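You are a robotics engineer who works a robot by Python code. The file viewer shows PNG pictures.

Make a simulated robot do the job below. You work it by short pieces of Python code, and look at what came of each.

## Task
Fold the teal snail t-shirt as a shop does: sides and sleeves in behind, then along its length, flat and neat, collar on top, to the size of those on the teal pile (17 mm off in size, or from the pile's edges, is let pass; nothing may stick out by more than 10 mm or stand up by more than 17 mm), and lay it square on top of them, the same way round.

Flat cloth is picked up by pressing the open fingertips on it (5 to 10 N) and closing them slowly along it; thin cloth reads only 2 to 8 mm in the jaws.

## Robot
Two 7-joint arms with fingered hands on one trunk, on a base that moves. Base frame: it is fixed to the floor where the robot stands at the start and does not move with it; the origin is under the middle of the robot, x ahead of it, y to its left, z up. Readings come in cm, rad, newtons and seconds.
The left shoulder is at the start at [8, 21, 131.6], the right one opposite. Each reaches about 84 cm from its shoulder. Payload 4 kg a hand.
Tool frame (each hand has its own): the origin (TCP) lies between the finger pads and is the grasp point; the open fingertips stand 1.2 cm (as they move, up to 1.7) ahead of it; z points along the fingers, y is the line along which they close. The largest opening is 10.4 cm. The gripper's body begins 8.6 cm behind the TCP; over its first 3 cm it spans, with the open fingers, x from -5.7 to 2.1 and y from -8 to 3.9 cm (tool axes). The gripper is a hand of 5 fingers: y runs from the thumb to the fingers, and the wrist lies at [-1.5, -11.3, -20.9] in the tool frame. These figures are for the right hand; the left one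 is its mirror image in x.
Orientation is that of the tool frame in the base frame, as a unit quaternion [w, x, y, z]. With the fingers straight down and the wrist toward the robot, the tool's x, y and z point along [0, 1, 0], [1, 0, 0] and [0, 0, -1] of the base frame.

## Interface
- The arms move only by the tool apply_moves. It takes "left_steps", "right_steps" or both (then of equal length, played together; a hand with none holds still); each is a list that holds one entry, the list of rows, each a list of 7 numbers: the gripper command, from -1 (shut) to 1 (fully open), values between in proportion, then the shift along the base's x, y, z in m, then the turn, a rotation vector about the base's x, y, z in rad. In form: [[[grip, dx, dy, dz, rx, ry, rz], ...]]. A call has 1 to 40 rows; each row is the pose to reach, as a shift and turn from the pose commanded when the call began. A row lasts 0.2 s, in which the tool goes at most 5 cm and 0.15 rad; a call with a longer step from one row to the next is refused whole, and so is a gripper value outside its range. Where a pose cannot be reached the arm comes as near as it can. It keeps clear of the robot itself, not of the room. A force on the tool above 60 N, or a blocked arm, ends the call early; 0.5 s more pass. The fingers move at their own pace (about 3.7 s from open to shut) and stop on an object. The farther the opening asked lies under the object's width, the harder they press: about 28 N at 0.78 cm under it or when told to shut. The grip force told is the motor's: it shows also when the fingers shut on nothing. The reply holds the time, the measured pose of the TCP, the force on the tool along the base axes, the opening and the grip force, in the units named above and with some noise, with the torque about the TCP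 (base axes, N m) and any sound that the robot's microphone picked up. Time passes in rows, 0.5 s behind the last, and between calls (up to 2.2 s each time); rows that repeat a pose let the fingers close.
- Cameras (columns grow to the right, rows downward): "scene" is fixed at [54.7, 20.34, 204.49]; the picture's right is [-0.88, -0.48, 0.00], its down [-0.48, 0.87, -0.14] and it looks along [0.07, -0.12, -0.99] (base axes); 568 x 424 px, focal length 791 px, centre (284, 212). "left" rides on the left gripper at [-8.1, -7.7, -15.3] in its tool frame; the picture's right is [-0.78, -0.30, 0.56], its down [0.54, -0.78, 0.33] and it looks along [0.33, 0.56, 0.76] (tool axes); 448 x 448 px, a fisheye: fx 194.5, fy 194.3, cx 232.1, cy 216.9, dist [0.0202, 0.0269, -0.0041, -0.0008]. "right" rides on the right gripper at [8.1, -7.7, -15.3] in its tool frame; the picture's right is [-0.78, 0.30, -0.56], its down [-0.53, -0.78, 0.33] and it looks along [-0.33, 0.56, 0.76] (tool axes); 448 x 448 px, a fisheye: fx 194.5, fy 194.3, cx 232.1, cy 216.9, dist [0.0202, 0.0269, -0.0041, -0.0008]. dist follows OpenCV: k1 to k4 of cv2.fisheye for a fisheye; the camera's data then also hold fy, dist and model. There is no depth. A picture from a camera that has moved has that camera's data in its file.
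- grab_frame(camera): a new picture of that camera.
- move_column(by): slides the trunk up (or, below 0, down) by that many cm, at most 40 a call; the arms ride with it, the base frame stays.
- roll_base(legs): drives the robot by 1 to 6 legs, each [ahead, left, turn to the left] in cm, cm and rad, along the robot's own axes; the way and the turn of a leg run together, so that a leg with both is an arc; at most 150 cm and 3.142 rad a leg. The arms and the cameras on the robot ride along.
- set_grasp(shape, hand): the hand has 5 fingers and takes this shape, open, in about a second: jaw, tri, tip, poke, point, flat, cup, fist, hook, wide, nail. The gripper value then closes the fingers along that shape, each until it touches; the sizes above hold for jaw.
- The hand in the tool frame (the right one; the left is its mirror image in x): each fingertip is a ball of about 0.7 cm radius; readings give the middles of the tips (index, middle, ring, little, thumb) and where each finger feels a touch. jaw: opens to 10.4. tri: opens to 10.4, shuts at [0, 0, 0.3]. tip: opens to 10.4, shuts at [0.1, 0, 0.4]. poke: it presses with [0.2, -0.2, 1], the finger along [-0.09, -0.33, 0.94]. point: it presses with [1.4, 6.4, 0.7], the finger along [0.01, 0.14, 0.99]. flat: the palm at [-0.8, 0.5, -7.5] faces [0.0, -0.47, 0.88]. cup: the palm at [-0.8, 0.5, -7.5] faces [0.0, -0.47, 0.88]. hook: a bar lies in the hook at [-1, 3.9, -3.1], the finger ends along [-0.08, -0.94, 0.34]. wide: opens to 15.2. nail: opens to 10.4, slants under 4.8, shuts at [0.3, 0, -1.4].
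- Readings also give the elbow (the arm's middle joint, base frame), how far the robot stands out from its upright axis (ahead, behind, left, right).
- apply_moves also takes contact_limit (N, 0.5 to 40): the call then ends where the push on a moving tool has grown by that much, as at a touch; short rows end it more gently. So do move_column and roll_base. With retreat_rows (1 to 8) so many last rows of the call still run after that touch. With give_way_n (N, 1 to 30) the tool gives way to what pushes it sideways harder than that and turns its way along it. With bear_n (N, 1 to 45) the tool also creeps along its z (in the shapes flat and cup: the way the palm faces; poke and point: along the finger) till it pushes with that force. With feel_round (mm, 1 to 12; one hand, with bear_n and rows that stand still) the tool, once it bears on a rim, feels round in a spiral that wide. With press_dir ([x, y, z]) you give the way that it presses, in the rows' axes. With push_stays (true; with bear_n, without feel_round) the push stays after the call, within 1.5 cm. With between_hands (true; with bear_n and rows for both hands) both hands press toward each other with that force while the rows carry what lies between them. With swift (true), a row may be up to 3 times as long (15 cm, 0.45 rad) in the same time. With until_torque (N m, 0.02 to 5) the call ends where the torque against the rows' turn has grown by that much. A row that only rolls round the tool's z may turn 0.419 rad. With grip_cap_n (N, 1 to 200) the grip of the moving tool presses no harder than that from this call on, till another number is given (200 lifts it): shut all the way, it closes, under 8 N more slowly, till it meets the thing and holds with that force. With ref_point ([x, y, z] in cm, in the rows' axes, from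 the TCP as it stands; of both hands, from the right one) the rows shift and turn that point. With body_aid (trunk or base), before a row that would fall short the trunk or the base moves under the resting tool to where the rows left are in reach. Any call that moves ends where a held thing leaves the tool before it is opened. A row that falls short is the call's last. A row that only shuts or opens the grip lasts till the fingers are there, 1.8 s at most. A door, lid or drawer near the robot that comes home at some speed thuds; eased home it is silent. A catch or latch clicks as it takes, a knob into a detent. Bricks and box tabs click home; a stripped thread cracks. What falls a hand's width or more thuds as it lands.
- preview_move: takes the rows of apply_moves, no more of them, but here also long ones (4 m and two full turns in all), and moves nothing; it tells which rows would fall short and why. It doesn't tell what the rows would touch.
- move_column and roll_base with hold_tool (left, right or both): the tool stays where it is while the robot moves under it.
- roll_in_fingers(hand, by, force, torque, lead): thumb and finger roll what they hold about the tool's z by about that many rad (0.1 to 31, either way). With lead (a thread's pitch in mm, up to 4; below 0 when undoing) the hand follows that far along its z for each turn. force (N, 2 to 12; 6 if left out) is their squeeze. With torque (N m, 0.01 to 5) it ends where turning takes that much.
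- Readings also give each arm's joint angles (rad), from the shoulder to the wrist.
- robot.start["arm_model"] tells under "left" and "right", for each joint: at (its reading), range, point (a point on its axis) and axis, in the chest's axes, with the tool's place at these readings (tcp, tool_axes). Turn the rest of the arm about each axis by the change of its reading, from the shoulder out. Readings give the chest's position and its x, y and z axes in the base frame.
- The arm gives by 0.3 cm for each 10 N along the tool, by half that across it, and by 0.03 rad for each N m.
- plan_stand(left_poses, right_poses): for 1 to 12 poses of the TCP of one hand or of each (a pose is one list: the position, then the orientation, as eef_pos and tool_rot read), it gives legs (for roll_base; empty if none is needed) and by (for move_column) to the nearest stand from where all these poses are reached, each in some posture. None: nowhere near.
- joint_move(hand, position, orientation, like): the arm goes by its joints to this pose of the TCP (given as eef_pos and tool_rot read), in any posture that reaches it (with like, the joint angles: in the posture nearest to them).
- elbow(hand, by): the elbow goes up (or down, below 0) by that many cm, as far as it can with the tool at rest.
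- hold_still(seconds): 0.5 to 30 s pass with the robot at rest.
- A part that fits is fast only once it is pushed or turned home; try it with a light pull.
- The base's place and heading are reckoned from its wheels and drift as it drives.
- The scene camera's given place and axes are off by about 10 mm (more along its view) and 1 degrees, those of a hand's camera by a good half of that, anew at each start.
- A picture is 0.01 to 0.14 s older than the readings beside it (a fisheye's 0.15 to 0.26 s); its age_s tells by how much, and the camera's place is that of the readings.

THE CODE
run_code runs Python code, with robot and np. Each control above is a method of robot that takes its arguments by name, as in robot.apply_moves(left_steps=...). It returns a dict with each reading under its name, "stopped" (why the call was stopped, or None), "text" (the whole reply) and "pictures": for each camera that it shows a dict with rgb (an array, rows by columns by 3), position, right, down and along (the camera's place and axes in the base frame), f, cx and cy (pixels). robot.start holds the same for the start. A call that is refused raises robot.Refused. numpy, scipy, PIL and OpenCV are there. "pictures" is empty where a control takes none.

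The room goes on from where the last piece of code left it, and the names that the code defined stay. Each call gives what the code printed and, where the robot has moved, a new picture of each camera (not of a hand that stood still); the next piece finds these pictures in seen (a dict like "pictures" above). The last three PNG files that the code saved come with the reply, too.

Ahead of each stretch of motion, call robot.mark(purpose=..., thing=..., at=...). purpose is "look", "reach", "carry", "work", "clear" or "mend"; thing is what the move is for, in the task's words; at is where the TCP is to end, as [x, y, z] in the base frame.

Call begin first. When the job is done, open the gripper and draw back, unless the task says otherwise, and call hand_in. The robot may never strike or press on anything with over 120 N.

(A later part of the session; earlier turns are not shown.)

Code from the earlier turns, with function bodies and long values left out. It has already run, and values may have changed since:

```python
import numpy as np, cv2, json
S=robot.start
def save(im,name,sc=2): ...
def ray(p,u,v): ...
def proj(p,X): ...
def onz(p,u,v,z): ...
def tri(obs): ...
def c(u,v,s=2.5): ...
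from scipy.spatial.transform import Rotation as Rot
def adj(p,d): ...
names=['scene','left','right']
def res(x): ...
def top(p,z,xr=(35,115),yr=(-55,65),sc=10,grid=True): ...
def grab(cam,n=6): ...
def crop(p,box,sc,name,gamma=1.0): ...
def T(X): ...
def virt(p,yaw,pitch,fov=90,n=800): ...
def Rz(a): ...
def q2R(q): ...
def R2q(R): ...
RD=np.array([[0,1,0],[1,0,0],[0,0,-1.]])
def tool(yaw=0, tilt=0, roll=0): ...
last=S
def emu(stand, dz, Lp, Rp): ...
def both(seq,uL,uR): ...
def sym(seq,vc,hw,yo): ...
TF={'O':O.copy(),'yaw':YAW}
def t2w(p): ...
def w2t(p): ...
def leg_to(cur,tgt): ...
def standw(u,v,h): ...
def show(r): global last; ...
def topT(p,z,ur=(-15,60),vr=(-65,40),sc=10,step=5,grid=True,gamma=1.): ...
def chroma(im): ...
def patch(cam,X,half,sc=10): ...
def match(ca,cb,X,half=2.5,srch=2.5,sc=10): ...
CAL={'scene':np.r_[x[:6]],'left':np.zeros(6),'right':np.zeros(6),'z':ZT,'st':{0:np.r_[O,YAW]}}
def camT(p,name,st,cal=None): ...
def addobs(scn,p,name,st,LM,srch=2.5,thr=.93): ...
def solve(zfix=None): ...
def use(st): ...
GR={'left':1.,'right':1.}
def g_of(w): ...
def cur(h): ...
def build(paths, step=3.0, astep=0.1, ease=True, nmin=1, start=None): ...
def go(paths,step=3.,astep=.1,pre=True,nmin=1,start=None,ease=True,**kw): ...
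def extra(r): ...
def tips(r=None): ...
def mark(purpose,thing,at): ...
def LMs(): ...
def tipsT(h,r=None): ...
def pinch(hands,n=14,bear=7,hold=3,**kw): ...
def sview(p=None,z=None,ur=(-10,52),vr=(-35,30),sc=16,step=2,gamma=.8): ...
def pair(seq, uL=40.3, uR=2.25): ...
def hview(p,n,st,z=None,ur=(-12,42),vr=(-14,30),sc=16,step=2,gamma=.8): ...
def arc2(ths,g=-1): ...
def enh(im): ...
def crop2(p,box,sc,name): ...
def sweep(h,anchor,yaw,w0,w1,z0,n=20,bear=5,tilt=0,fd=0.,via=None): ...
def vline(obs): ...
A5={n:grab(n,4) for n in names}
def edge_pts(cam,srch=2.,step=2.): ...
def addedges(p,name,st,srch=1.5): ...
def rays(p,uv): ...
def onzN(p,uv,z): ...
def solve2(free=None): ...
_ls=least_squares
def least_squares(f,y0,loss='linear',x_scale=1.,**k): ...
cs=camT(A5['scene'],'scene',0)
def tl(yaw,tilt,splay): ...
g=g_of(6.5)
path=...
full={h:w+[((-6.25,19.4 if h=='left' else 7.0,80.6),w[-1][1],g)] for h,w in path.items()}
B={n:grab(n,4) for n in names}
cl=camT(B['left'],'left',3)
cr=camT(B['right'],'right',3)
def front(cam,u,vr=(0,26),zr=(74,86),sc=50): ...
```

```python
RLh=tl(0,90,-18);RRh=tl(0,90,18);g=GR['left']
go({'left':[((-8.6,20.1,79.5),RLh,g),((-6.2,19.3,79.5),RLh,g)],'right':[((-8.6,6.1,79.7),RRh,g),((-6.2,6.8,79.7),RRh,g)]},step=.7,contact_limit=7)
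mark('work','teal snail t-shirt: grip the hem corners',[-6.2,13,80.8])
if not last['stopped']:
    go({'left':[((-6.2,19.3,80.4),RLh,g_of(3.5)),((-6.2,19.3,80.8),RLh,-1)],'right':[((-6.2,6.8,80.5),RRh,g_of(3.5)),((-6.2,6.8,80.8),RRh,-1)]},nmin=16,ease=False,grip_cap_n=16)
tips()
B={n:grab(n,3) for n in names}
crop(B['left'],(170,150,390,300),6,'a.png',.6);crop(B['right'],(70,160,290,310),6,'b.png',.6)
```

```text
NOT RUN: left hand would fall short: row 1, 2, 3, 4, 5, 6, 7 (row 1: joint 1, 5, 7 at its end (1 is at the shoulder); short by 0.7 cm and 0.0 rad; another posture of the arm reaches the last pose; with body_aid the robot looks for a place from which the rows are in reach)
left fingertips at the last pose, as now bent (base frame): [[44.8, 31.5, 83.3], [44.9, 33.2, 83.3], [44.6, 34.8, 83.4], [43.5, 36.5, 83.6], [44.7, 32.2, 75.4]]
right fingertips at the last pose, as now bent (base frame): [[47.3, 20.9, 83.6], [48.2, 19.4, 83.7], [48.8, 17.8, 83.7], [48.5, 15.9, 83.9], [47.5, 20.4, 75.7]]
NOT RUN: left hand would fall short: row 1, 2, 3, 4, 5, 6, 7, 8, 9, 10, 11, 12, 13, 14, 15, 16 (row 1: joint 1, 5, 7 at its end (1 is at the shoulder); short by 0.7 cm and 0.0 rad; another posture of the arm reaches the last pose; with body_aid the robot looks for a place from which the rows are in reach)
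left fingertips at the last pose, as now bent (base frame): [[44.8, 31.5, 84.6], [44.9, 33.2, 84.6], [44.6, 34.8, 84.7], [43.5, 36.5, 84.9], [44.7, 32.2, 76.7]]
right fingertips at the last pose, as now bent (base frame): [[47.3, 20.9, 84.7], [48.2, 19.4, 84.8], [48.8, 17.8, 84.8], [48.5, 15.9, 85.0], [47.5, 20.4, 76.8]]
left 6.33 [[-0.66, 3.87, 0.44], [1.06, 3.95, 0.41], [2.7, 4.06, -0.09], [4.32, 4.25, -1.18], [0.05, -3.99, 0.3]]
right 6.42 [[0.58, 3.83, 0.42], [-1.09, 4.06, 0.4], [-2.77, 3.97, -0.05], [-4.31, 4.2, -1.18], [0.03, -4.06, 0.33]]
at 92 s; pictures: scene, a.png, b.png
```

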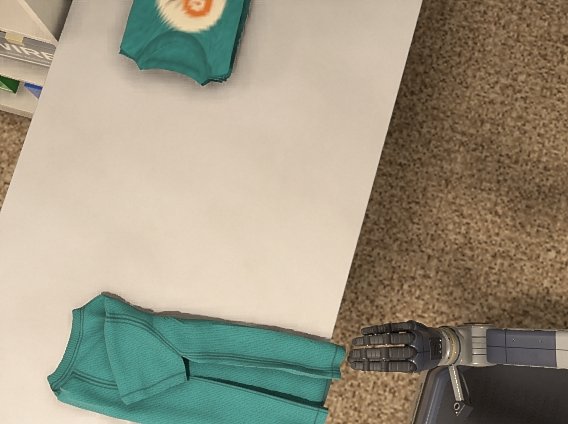

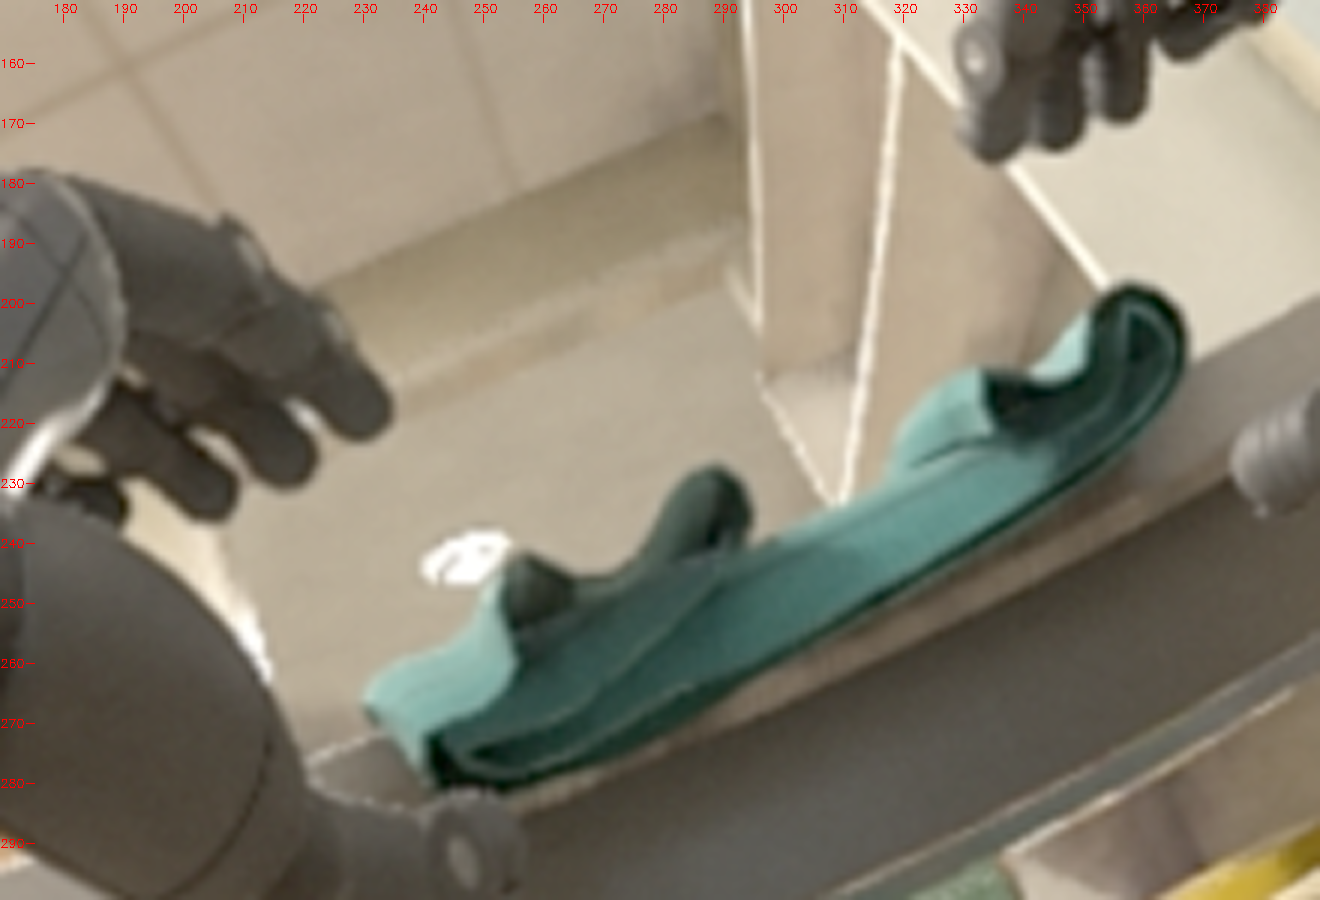

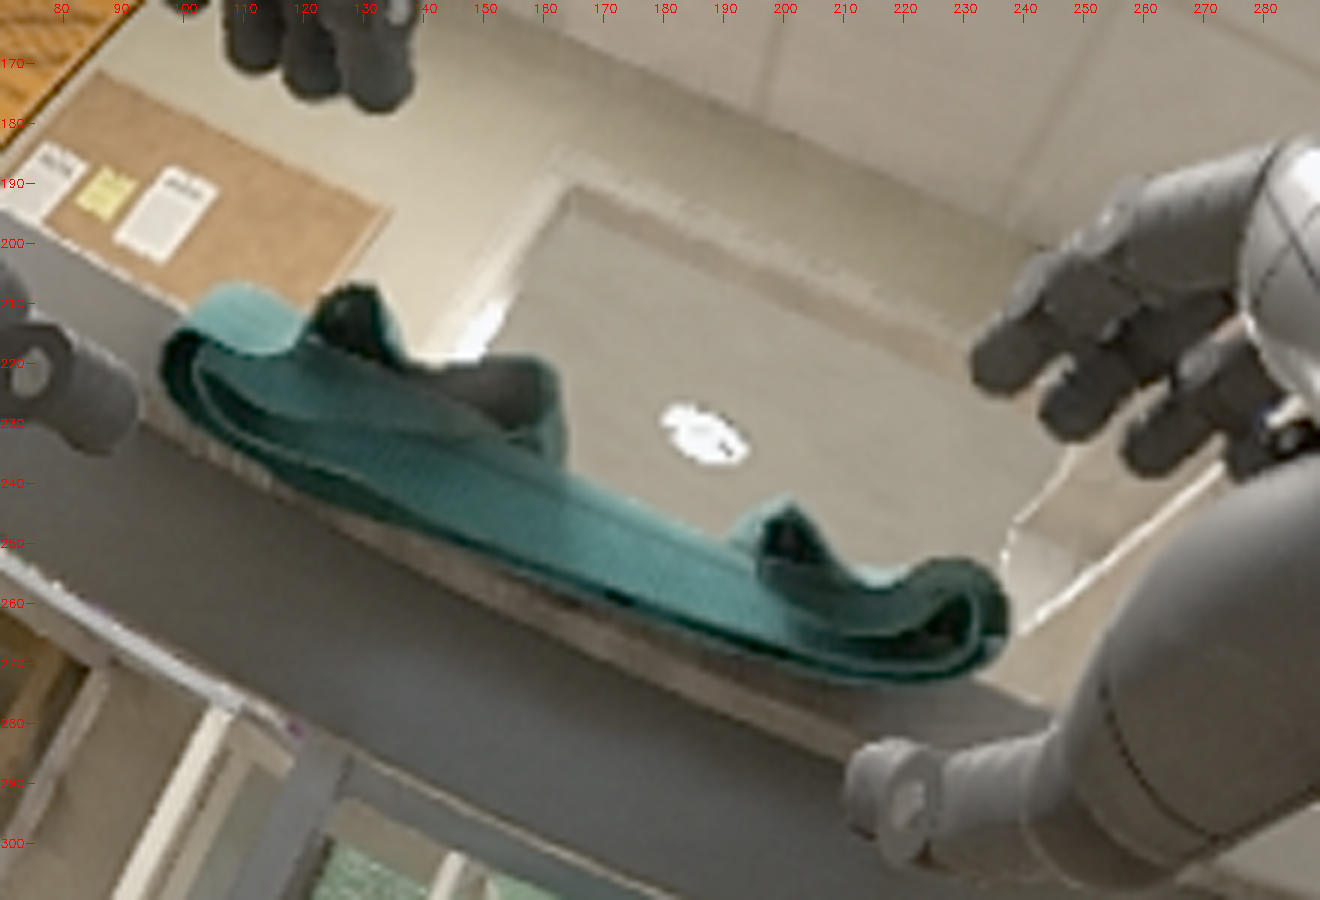

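```python
AM=S['arm_model']
def fk(h,q):
    m=AM[h];R=np.eye(3);t=np.zeros(3);pts_=[]
    for i in range(7):
        a=np.array(m['axis'][i]);p=np.array(m['point'][i]);pts_.append(R@p+t)
        Ri=Rot.from_rotvec(a/np.linalg.norm(a)*(q[i]-m['at'][i])).as_matrix()
        t=t+R@(p-Ri@p);R=R@Ri
    return R@np.array(m['tcp'])+t,R@np.array(m['tool_axes']).T,pts_
def ik(h,p,R,q0,w=0.01):
    lo,hi=np.array(AM[h]['range']).T
    def f(q):
        a,b,_=fk(h,q);return np.r_[a-p,20*Rot.from_matrix(b@R.T).as_rotvec(),w*(q-q0)]
    s=_ls(f,np.clip(q0,lo+1e-3,hi-1e-3),bounds=(lo,hi),max_nfev=60);return s.x,np.linalg.norm(f(s.x)[:6])
def chest(p,R,r=None):
    r=r or last;C=np.array(r['chest axes']);return C@(t2w(p)-r['chest position']),C@Rz(TF['yaw'])@R
for h in('left','right'):
    q=np.array(last[h+'_joint angles']);print(h,q,np.round(fk(h,q)[0],1),np.round(chest(*cur(h))[0],1))
rng=np.random.default_rng(0);lo,hi=np.array(AM['left']['range']).T
p,R=chest(*cur('left'));sols=[]
for i in range(40):
    q,e=ik('left',p,R,rng.uniform(lo,hi))
    if e<.1: sols.append(np.r_[q,fk('left',q)[2][3]])
print(np.round(np.array(sorted(sols,key=lambda a:a[0])),2))
```

```text
left [-1.859 -0.084  1.286  0.764 -2.861 -1.482  3.014] [ 45.7   6.7 -39.2] [ 45.9   6.8 -39.3]
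right [ 0.03  -0.003 -0.276  0.752 -0.077  1.468  0.061] [ 46.3  -7.8 -39.2] [ 46.5  -7.7 -39.3]
[[-1.560e+00  3.000e-01  1.990e+00  7.600e-01 -7.400e-01  1.570e+00
   2.500e-01  6.050e+00  1.130e+01 -2.841e+01]
 [-1.460e+00 -2.000e-02  1.060e+00  7.600e-01  1.100e-01  1.470e+00
  -6.000e-02  5.900e+00  2.229e+01 -2.993e+01]
 [-1.360e+00 -2.000e-02  9.700e-01  7.600e-01  1.000e-01  1.470e+00
  -5.000e-02  5.850e+00  2.217e+01 -2.993e+01]
 [-1.310e+00  4.500e-01  2.220e+00  7.600e-01  1.950e+00 -1.720e+00
  -2.790e+00  9.870e+00  6.730e+00 -2.640e+01]
 [-1.210e+00  5.100e-01  2.310e+00  7.600e-01 -1.370e+00  1.790e+00
   3.700e-01  1.201e+01  5.540e+00 -2.546e+01]
 [-1.170e+00  5.300e-01  2.360e+00  7.600e-01  1.690e+00 -1.820e+00
  -2.770e+00  1.298e+01  5.180e+00 -2.506e+01]
 [-1.130e+00  5.500e-01  2.400e+00  7.600e-01  1.610e+00 -1.850e+00
  -2.760e+00  1.392e+01  4.920e+00 -2.469e+01]
 [-9.500e-01  6.300e-01  2.570e+00  7.600e-01  1.290e+00 -1.970e+00
  -2.780e+00  1.802e+01  4.760e+00 -2.317e+01]
 [-8.500e-01 -1.000e-02  4.800e-01  7.600e-01  7.000e-02  1.470e+00
  -4.000e-02  5.730e+00  2.186e+01 -2.993e+01]
 [-8.400e-01 -1.000e-02  4.700e-01  7.600e-01  7.000e-02  1.470e+00
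  -4.000e-02  5.730e+00  2.186e+01 -2.993e+01]
 [-2.700e-01 -1.000e-02 -8.000e-02  7.600e-01  6.000e-02  1.470e+00
  -4.000e-02  5.650e+00  2.167e+01 -2.993e+01]
 [-5.000e-02 -1.000e-02 -3.000e-01  7.600e-01  5.000e-02  1.470e+00
  -4.000e-02  5.630e+00  2.159e+01 -2.993e+01]
 [ 1.100e-01 -1.000e-02 -4.600e-01  7.600e-01  5.000e-02  1.470e+00
  -3.000e-02  5.610e+00  2.153e+01 -2.993e+01]
 [ 1.500e-01 -1.000e-02 -4.900e-01  7.600e-01  5.000e-02  1.470e+00
  -3.000e-02  5.600e+00  2.152e+01 -2.993e+01]
 [ 5.600e-01 -2.000e-02 -8.800e-01  7.600e-01  3.000e-02  1.470e+00
  -3.000e-02  5.520e+00  2.129e+01 -2.993e+01]
 [ 5.800e-01  4.700e-01 -2.240e+00  7.600e-01 -1.790e+00 -1.780e+00
   2.740e+00  1.921e+01  3.018e+01 -2.613e+01]
 [ 6.600e-01  4.200e-01 -2.170e+00  7.600e-01 -1.940e+00 -1.720e+00
   2.760e+00  1.734e+01  3.031e+01 -2.683e+01]
 [ 8.400e-01 -2.000e-02 -1.140e+00  7.600e-01  0.000e+00  1.470e+00
  -2.000e-02  5.410e+00  2.094e+01 -2.993e+01]
 [ 8.800e-01 -3.000e-02 -1.170e+00  7.600e-01 -1.000e-02  1.470e+00
  -1.000e-02  5.380e+00  2.085e+01 -2.992e+01]
 [ 9.600e-01  2.300e-01 -1.910e+00  7.600e-01 -2.480e+00 -1.550e+00
   2.890e+00  1.053e+01  2.805e+01 -2.901e+01]
 [ 9.600e-01 -3.000e-02 -1.240e+00  7.600e-01 -2.000e-02  1.470e+00
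  -1.000e-02  5.320e+00  2.063e+01 -2.992e+01]
 [ 1.240e+00 -1.000e-01 -1.350e+00  7.600e-01 -2.000e-01  1.470e+00
   6.000e-02  4.880e+00  1.835e+01 -2.978e+01]
 [ 1.520e+00 -2.600e-01 -1.200e+00  7.600e-01  2.510e+00 -1.540e+00
  -2.930e+00  5.480e+00  1.267e+01 -2.880e+01]
 [ 1.590e+00 -3.100e-01 -1.140e+00  7.600e-01  2.380e+00 -1.580e+00
  -2.890e+00  6.190e+00  1.101e+01 -2.832e+01]
 [ 1.850e+00 -4.700e-01 -9.000e-01  7.600e-01  1.910e+00 -1.730e+00
  -2.790e+00  1.037e+01  6.380e+00 -2.618e+01]]
at 92 s; pictures: none, as the robot has not moved
```

```python
g=GR['left']
for ti in(90,84,78):
  for sp in(-18,-24,-30):
    RLh=tl(0,ti,sp)
    w={'left':[((-8.6,20.1,79.5),RLh,g),((-6.2,19.3,79.5),RLh,g),((-6.2,19.3,80.8),RLh,g)],'right':[((-8.6,6.1,79.7),RRh,g),((-6.2,6.8,79.7),RRh,g),((-6.2,6.8,80.8),RRh,g)]}
    print(ti,sp,robot.preview_move(**build(w,.7,.05))['text'].split('left fingertips')[0][:150])
q=np.array(last['left_joint angles']);p,R=chest((-6.2,19.3,79.5),tl(0,90,-18))
for q2 in(-.1,-.2,-.3,-.4,-.5):
    def f(x):
        a,b,_=fk('left',x);return np.r_[a-p,20*Rot.from_matrix(b@R.T).as_rotvec(),20*(x[1]-q2),.01*(x-q)]
    s=_ls(f,np.clip(q,lo+1e-3,hi-1e-3),bounds=(lo,hi));print(np.round(s.x,2),round(np.linalg.norm(f(s.x)[:6]),2),np.round(fk('left',s.x)[2][3],1))
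```

```text
90 -18 left hand would fall short: row 1, 2, 3, 4, 5, 6, 7, 8, 9 (row 1: joint 1, 5, 7 at its end (1 is at the shoulder); short by 0.7 cm and 0.0 rad; anothe
90 -24 left hand would fall short: row 1, 2, 3, 4, 5, 6, 7, 8, 9 (row 1: joint 1, 5, 7 at its end (1 is at the shoulder); short by 0.7 cm and 0.035 rad; anot
90 -30 left hand would fall short: row 1, 2, 3, 4, 5, 6, 7, 8, 9, 10, 11, 12 (row 1: joint 1, 5, 7 at its end (1 is at the shoulder); short by 0.4 cm and 0.0
84 -18 left hand would fall short: row 5, 6, 7, 8, 9 (row 5: joint 1, 5, 7 at its end (1 is at the shoulder); short by 1.0 cm and 0.0 rad; another posture of
84 -24 left hand would fall short: row 2, 3, 4, 5, 6, 7, 8, 9, 10 (row 2: joint 1, 5, 7 at its end (1 is at the shoulder); short by 0.5 cm and 0.052 rad; ano
84 -30 left hand would fall short: row 1, 2, 3, 4, 5, 6, 7, 8, 9, 10, 11, 12 (row 1: joint 1, 5, 7 at its end (1 is at the shoulder); short by 0.3 cm and 0.0
78 -18 every row is in reach

78 -24 left hand would fall short: row 8, 9, 10, 11 (row 8: joint 1, 7 at its end (1 is at the shoulder); short by 0.5 cm and 0.0 rad; another posture of the
78 -30 left hand would fall short: row 5, 6, 7, 8, 9, 10, 11, 12, 13 (row 5: joint 1, 7 at its end (1 is at the shoulder); short by 0.4 cm and 0.052 rad; ano
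[-1.87 -0.09  1.32  0.85 -2.86 -1.31  2.99] 2.35 [  6.9  24.5 -29.8]
[-1.87 -0.16  1.2   0.88 -2.74 -1.31  2.95] 2.7 [  7.6  26.6 -29.5]
[-1.87 -0.23  1.08  0.93 -2.61 -1.29  2.89] 3.25 [  8.4  28.8 -28.9]
[-1.87 -0.3   0.98  0.98 -2.5  -1.28  2.85] 3.9 [  9.1  30.8 -28.3]
[-1.87 -0.36  0.91  1.04 -2.41 -1.26  2.81] 4.62 [  9.8  32.7 -27.5]
at 92 s; pictures: scene
```

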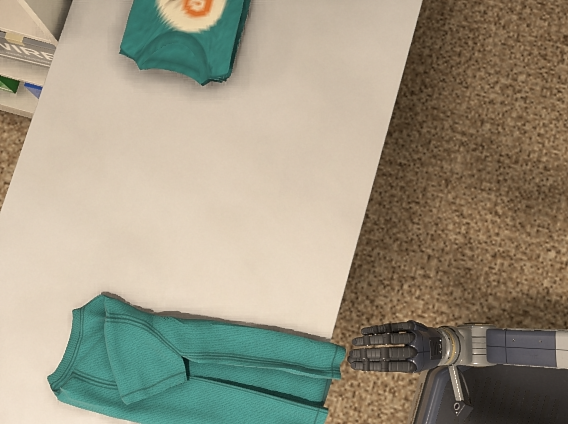

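```python
def foldpath(ths,shift=lambda th:0):
    L=[];R=[]
    for th in ths:
        t=np.radians(th);f=th/180;u=11.3-18.8*np.cos(t)-shift(th);z=81+16.5*np.sin(t)+2*f
        L.append(((u,19.3+1.7*f,z),tl(0,76-106*f,-18),-1));R.append(((u,6.8+1.7*f,z),tl(0,88-118*f,18),-1))
    return L,R
L,R=foldpath([0,20,40,60,90,120,140,160,180],lambda th:0 if th<=60 else (9 if th==90 else 25))
for ti in (78,74):
  RLh=tl(0,ti,-18)
  w={'left':[((-8.2,20.1,79.5),RLh,g),((-5.4,19.3,79.5),RLh,g),((-6.2,19.3,80.8),RLh,g)]+L,'right':[((-8.6,6.1,79.7),RRh,g),((-6.2,6.8,79.7),RRh,g),((-6.2,6.8,80.8),RRh,g)]+R}
  print(robot.preview_move(**build(w,2.5,.1))['text'].split('left fingertips')[0])
qa=np.array(last['left_joint angles']);C=np.array(last['chest axes'])
def fkT(h,q): a,b,pp=fk(h,q);f=lambda X:w2t(C.T@X+last['chest position']);return f(a),Rz(-TF['yaw'])@C.T@b,f(pp[3]),f(pp[5])
qb,e=ik('left',*chest(*cur('left')),np.array([0,0,0.2,.75,0,1.47,0]));print(np.round(qb,2),e)
for s in np.linspace(0,1,9): print(np.round(fkT('left',qa+(qb-qa)*s)[0],1))
```

```text
every row is in reach

every row is in reach

[-0.27 -0.01 -0.08  0.76  0.06  1.47 -0.04] 3.023362392365177e-06
[-9.8 20.6 80.4]
[-6.  27.6 69.5]
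[-8.8 30.8 58.4]
[-14.8  28.3  50.6]
[-19.6  21.5  48.6]
[-20.7  13.8  52.5]
[-17.6   9.6  60.8]
[-12.7  11.8  71.1]
[-9.6 20.7 80.3]
at 92 s; pictures: scene
```

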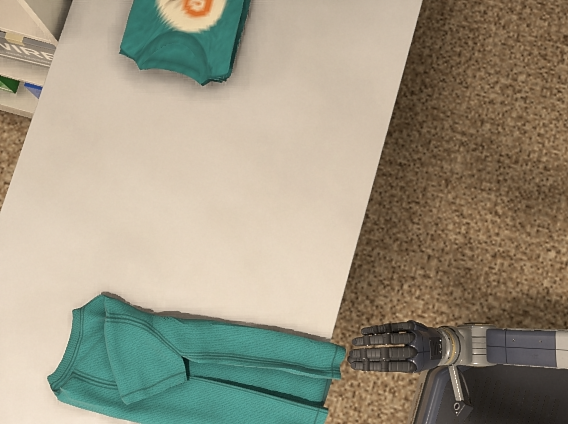

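```python
RLh=tl(0,76,-18);g=GR['left']
mark('reach','teal snail t-shirt, hem corners',[-5.8,13,79.6])
r_=go({'left':[((-8.0,20.1,79.6),RLh,g),((-5.35,19.3,79.6),RLh,g)],'right':[((-8.6,6.1,79.7),RRh,g),((-6.2,6.8,79.7),RRh,g)]},step=.7,astep=.05,contact_limit=8)
print(last['left_joint angles']);print(np.round(tipsT('left'),1)[[0,4]],np.round(tipsT('right'),1)[[0,4]])
B={n:grab(n,3) for n in names}
crop(B['left'],(170,150,420,330),5,'a.png',.6);crop(B['right'],(50,160,300,330),5,'b.png',.6)
```

```text
t 94.8 stopped: None base [-2.85, 16.33, 0.215] chest z 119.58
left [-5.23 19.19 79.52] open 6.33 grip 0.2 F [2.5, -4.4, 3.1] elbow [-48.  40.  90.]
right [-6.24  6.79 79.62] open 6.42 grip 0.1 F [-2.8, -5.3, -1.3] elbow [-46.  -7.  90.]
  > left joints allow a turn about the tool's z of: [0.698, -0.175]
  > right joints allow a turn about the tool's z of: [2.967, -2.967]
[-1.761, -0.108, 1.166, 0.953, -2.737, -1.108, 2.972]
[[-4.1 18.4 83.2]
 [-5.9 19.2 75.6]] [[-6.   7.5 83.5]
 [-5.9  6.9 75.6]]
at 95 s; pictures: scene, right, left, a.png, b.png
```

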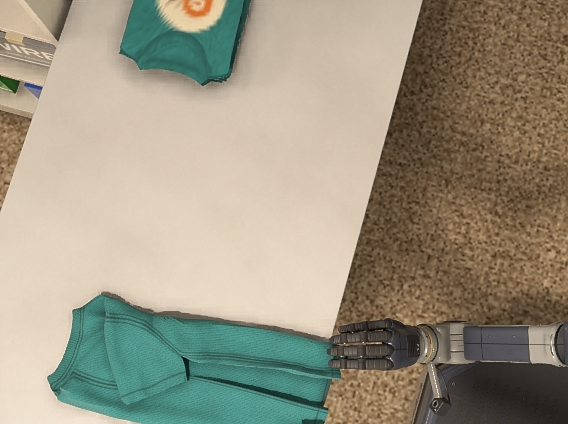

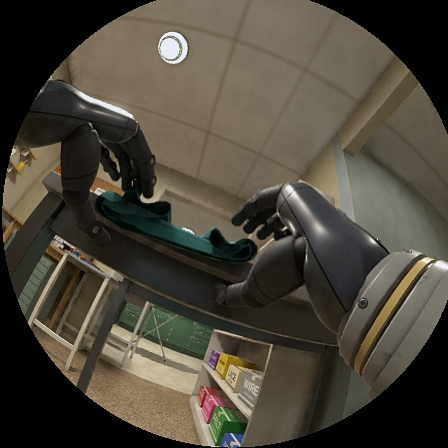

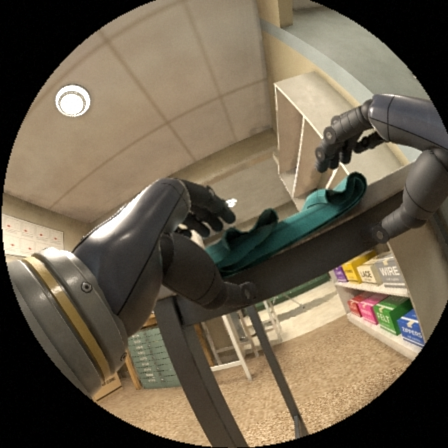

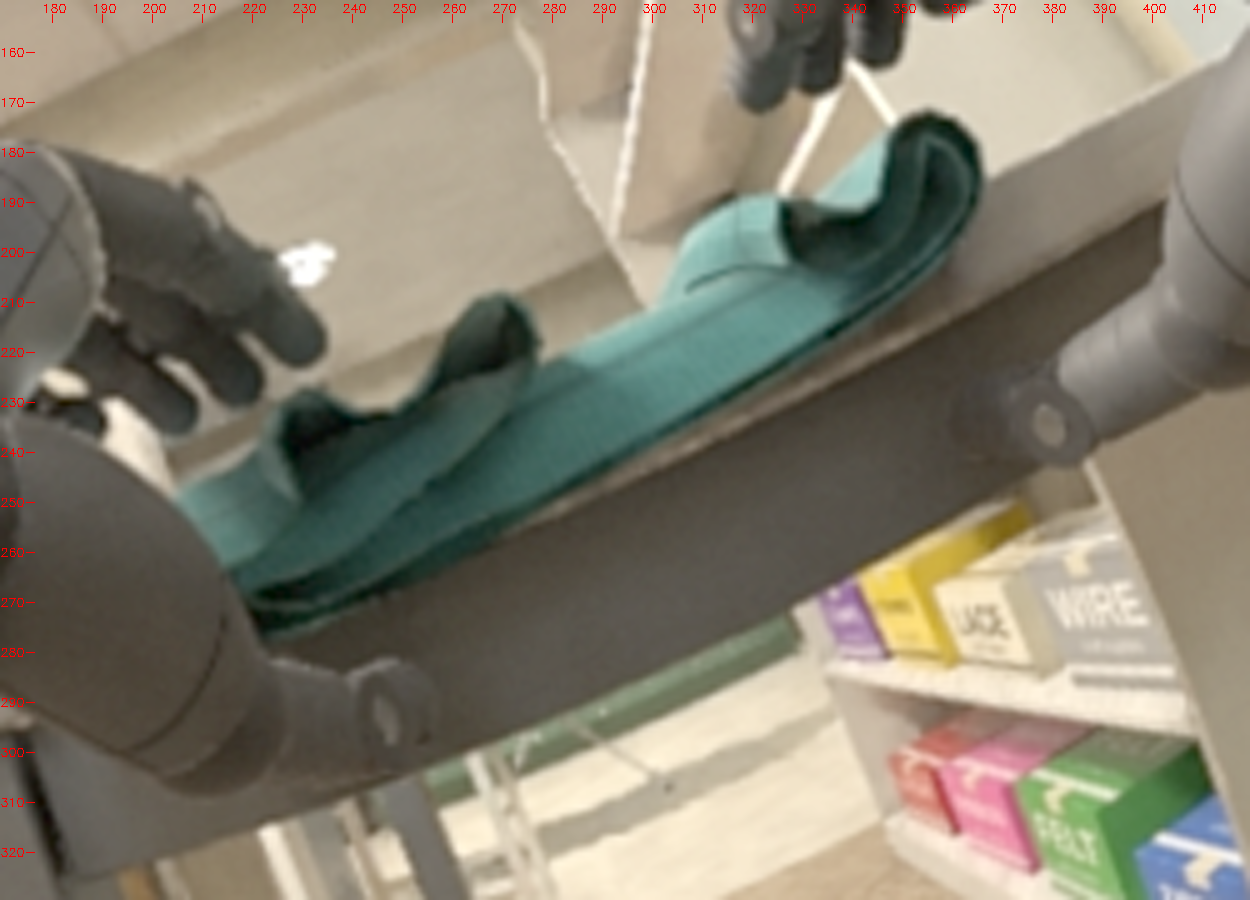

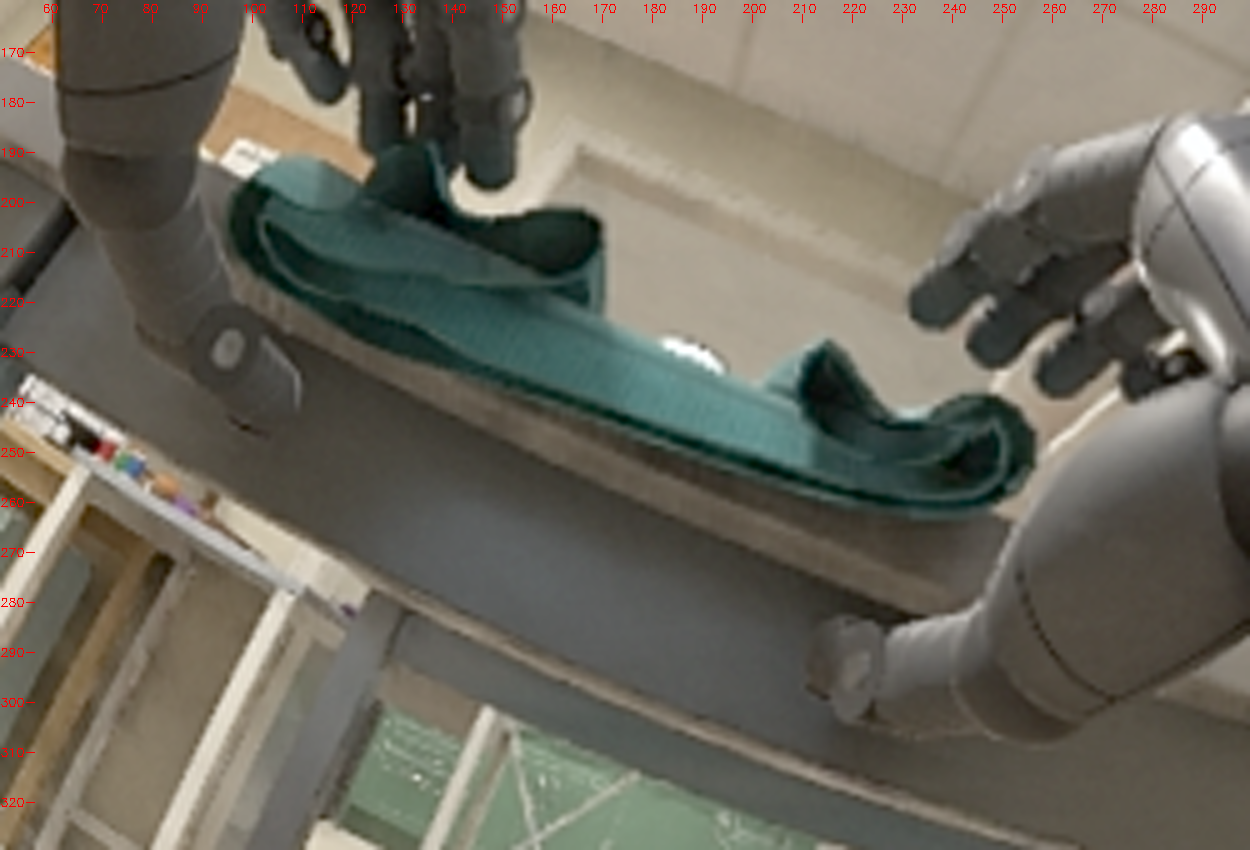

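```python
mark('work','teal snail t-shirt: grip the hem corners',[-6.1,13,80.8])
r_=go({'left':[((-5.6,19.3,80.4),RLh,g_of(3.5)),((-6.0,19.3,80.8),RLh,-1),((-6.0,19.3,80.8),RLh,-1)],'right':[((-6.2,6.8,80.5),RRh,g_of(3.5)),((-6.2,6.8,80.8),RRh,-1),((-6.2,6.8,80.8),RRh,-1)]},step=.8,nmin=18,ease=False,grip_cap_n=16,contact_limit=12)
tips()
B={n:grab(n,3) for n in names}
crop(B['left'],(170,150,420,330),5,'a.png',.6);crop(B['right'],(50,160,300,330),5,'b.png',.6)
```

```text
t 98.4 stopped: stopped in row 14 (right hand): the force on the tool changed by as much as was asked; the commanded pose now lies on the row's line, as far along as the tool got base [-2.85, 16.33, 0.215] chest z 119.57
left [-5.81 19.18 80.67] open 1.47 grip 16.0 F [1.8, -3.4, 2.0] elbow [-48.  43.  90.]
right [-6.19  6.81 80.07] open 1.5 grip 15.9 F [-3.2, -4.6, -9.8] elbow [-47.  -7.  90.]
  > right_touch: [-, -, -, -, [-0.49, -2.32, 1.26]]
  > left joints allow a turn about the tool's z of: [1.047, -0.524]
  > right joints allow a turn about the tool's z of: [2.967, -2.967]
  > stopped in row 14 (right hand): the force on the tool changed by as much as was asked; the commanded pose now lies on the row's line, as far along as the tool got
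left 1.47 [[-0.64, 1.26, 0.37], [1.2, 1.33, 0.24], [2.77, 0.96, 0.02], [4.31, 1.3, -1.2], [-0.25, -0.54, 0.01]]
right 1.5 [[0.56, 0.58, 0.16], [-1.07, 1.27, 0.29], [-2.77, 1.2, 0.03], [-4.31, 1.32, -1.17], [0.04, -1.97, 0.36]]
at 99 s; pictures: scene, right, left, a.png, b.png
```

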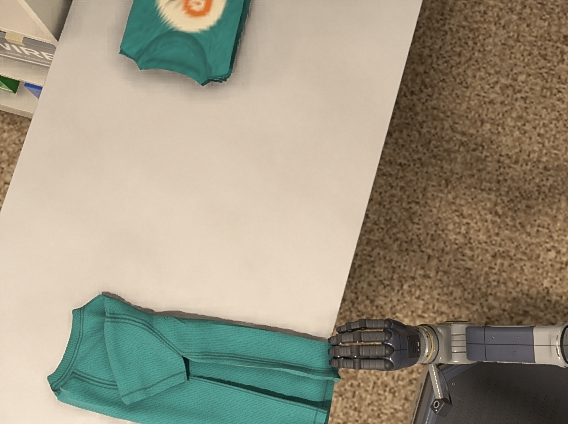

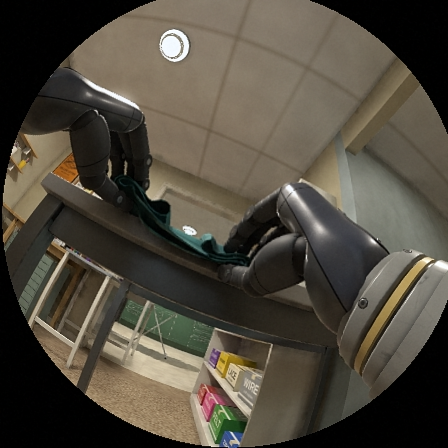

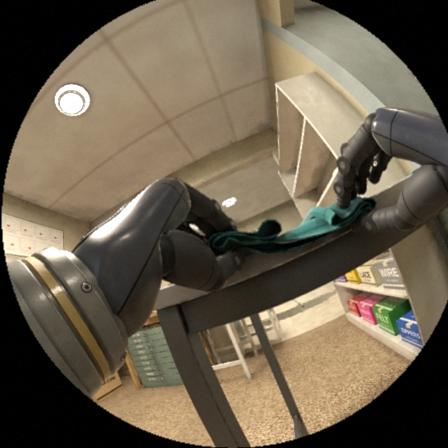

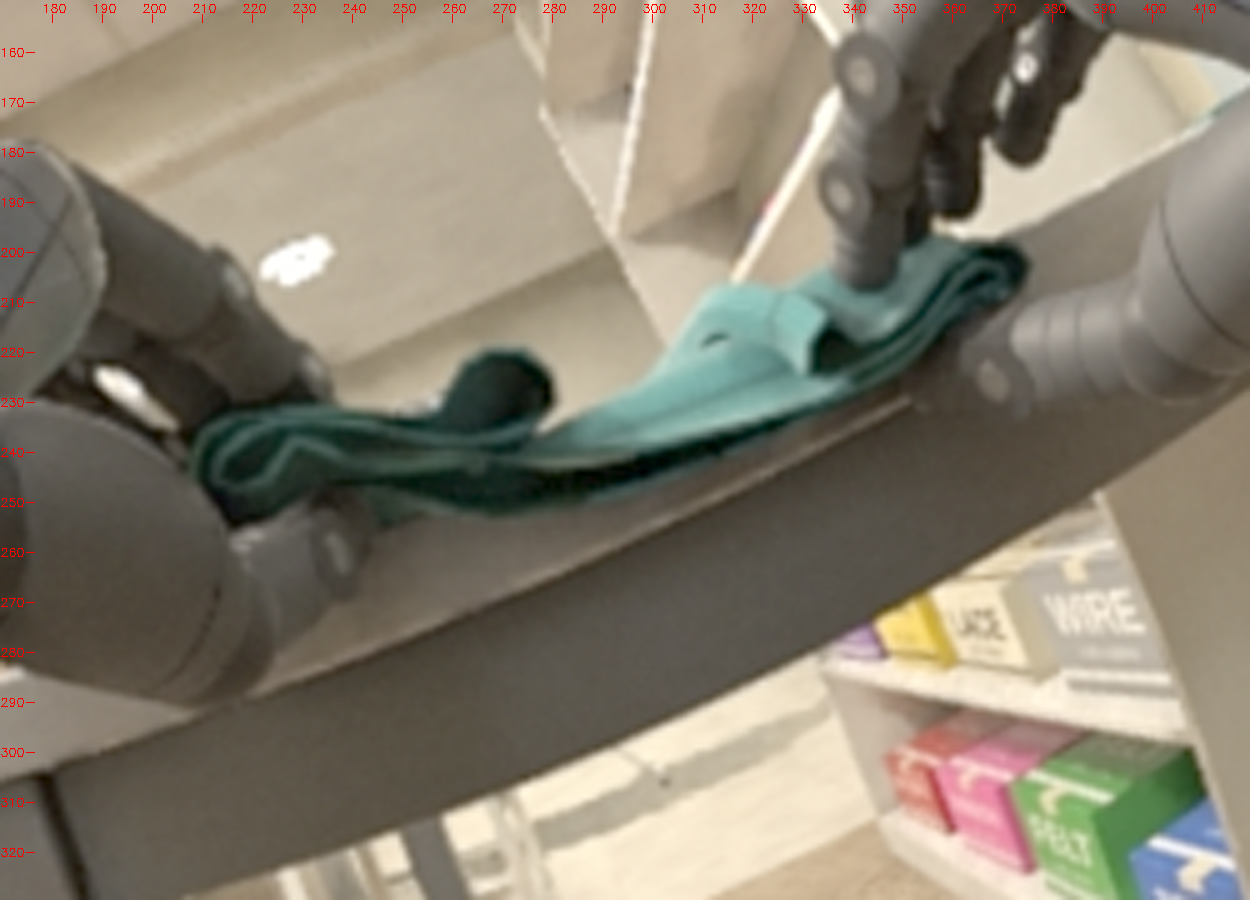

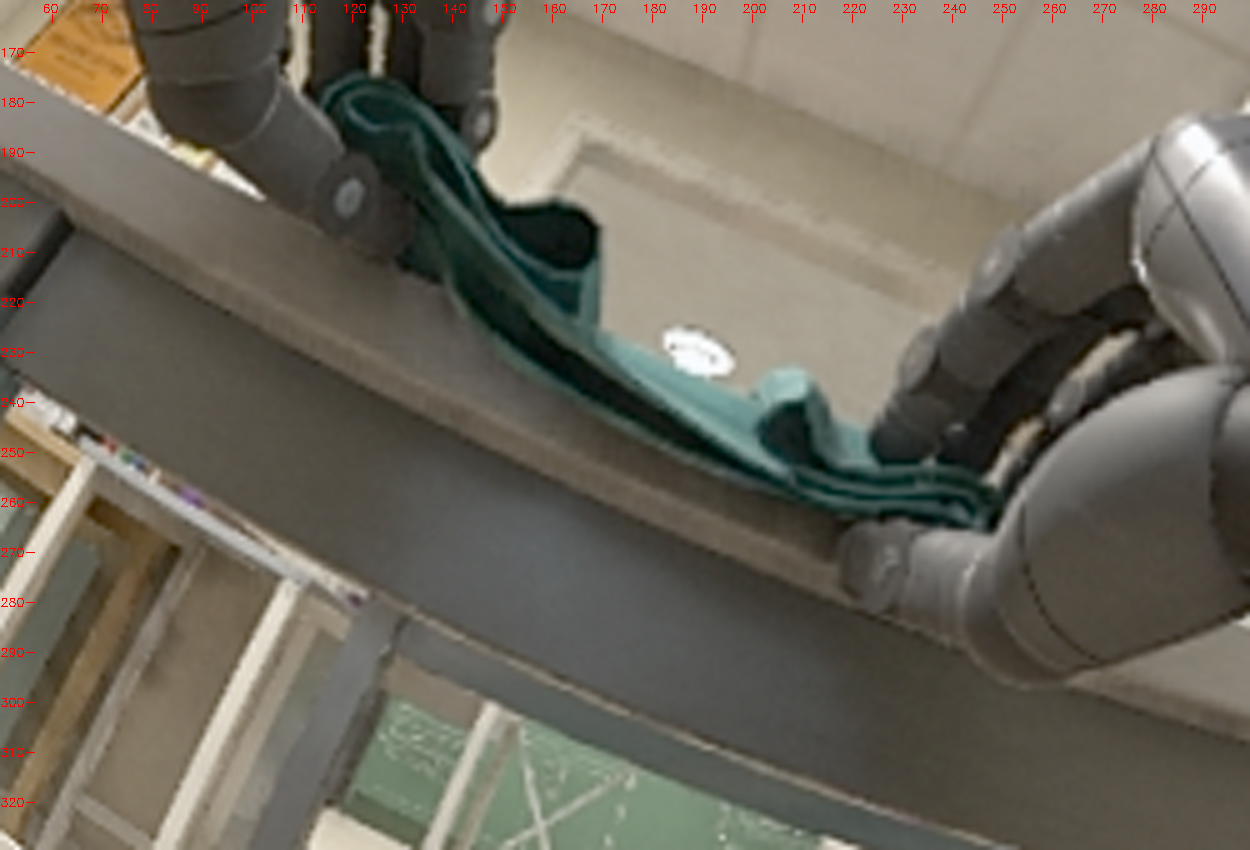

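```python
mark('mend','teal snail t-shirt: right hem corner, free the thumb from the table edge',[-6.6,6.8,80.8])
GR['left']=GR['right']=g_of(1.0)
pl,Rl=cur('left')
r_=go({'left':[(pl,Rl,-1),(pl,Rl,-1),(pl+[0,0,.1],Rl,-1)],'right':[((-6.65,6.8,80.05),RRh,g_of(1.0)),((-6.6,6.8,80.4),RRh,-1),((-6.55,6.8,80.8),RRh,-1)]},step=.3,nmin=9,ease=False,pre=False)
tips()
B={n:grab(n,3) for n in names}
crop(B['left'],(170,150,420,330),5,'a.png',.6);crop(B['right'],(50,160,300,330),5,'b.png',.6)
```

```text
t 101.1 stopped: None base [-2.85, 16.33, 0.215] chest z 119.58
left [-5.89 19.2  80.71] open 0.36 grip 15.5 F [3.0, -2.4, 1.0] elbow [-48.  43.  90.]
right [-6.54  6.81 81.18] open 0.6 grip 7.4 F [-2.9, -3.9, -2.2] elbow [-48.  -7.  90.]
  > left joints allow a turn about the tool's z of: [1.047, -0.524]
  > right joints allow a turn about the tool's z of: [2.967, -2.967]
left 0.36 [[-0.64, 1.11, 0.43], [1.13, 0.96, 0.4], [2.69, 0.59, 0.01], [4.26, 0.6, -1.19], [-0.16, -0.53, 0.21]]
right 0.6 [[0.55, 1.03, 0.42], [-1.07, 0.96, 0.27], [-2.65, 0.45, -0.02], [-4.31, 0.83, -1.2], [0.02, -0.59, 0.18]]
at 101 s; pictures: scene, right, left, a.png, b.png
```

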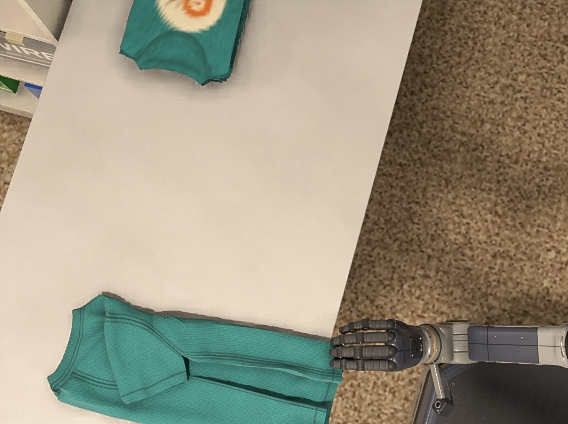

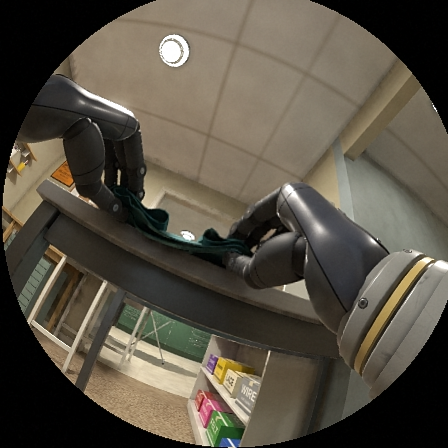

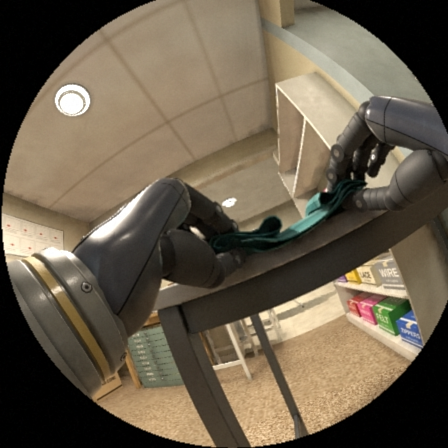

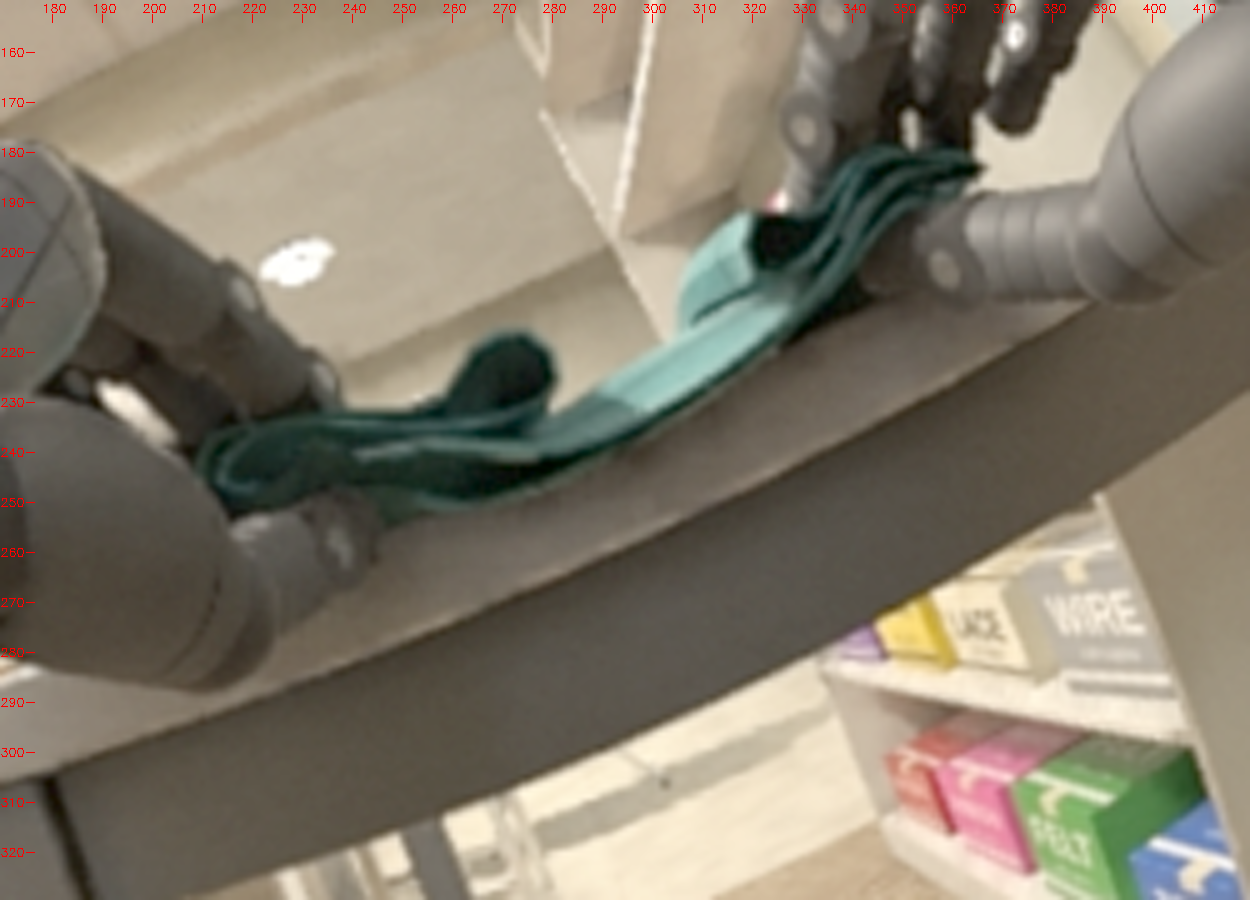

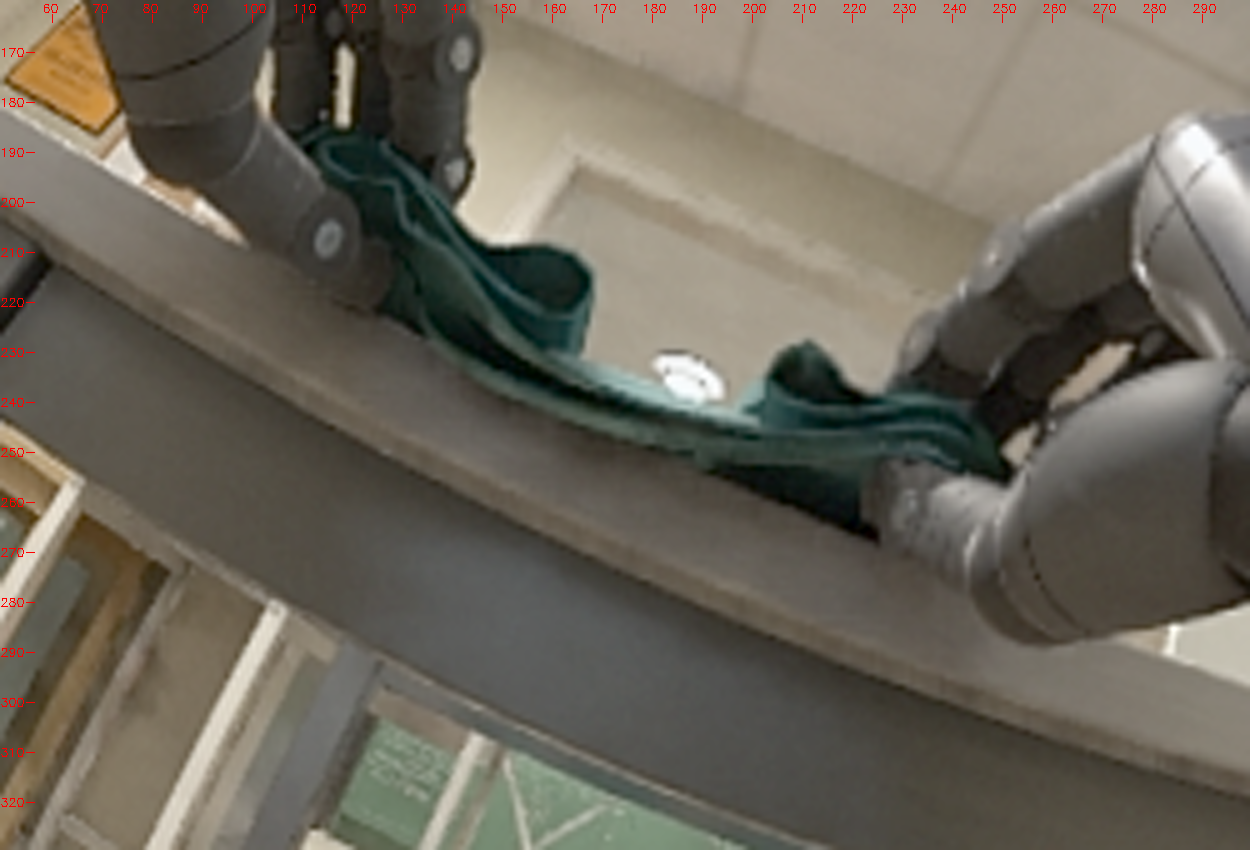

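```python
mark('work','teal snail t-shirt: fold it along its length, hem to collar',[30,14.8,83])
L=[((-7.0,19.4,82.3),tl(0,74,-18),-1),((-5.2,19.6,88),tl(0,60,-18),-1),((0,19.9,94),tl(0,45,-18),-1),((5,20.1,97.2),tl(0,32,-18),-1)]
R=[((-8.0,6.7,82.5),tl(0,86,18),-1),((-5.9,6.9,88.5),tl(0,68,18),-1),((-.4,7.2,94.8),tl(0,48,18),-1),((5,7.4,98),tl(0,32,18),-1)]
go({'left':L,'right':R},step=1.4,astep=.06)
print(last['left_joint angles'],last['right_joint angles'])
B={n:grab(n,3) for n in names}
save(sview(B['scene'],CAL['z']+.3,(-12,42),(-2,30),18),'a.png',1);save(B['left']['rgb'],'l.png',2.2);save(B['right']['rgb'],'r.png',2.2)
```

```text
t 106.0 stopped: None base [-2.85, 16.33, 0.215] chest z 119.57
left [ 5.06 20.09 97.25] open 0.33 grip 16.2 F [1.5, -1.0, -1.4] elbow [-41.  21.  94.]
right [ 5.05  7.34 98.01] open 0.51 grip 7.2 F [-1.7, -2.1, 0.2] elbow [-40.   5.  93.]
  > left joints allow a turn about the tool's z of: [3.665, -0.349]
  > right joints allow a turn about the tool's z of: [0.175, -3.491]
[-1.031, 0.588, 1.101, 1.765, 0.037, -0.885, -0.295] [-0.862, 0.522, 0.878, 1.749, 0.105, -0.925, -0.23]
at 106 s; pictures: scene, right, left, a.png, l.png, r.png
```

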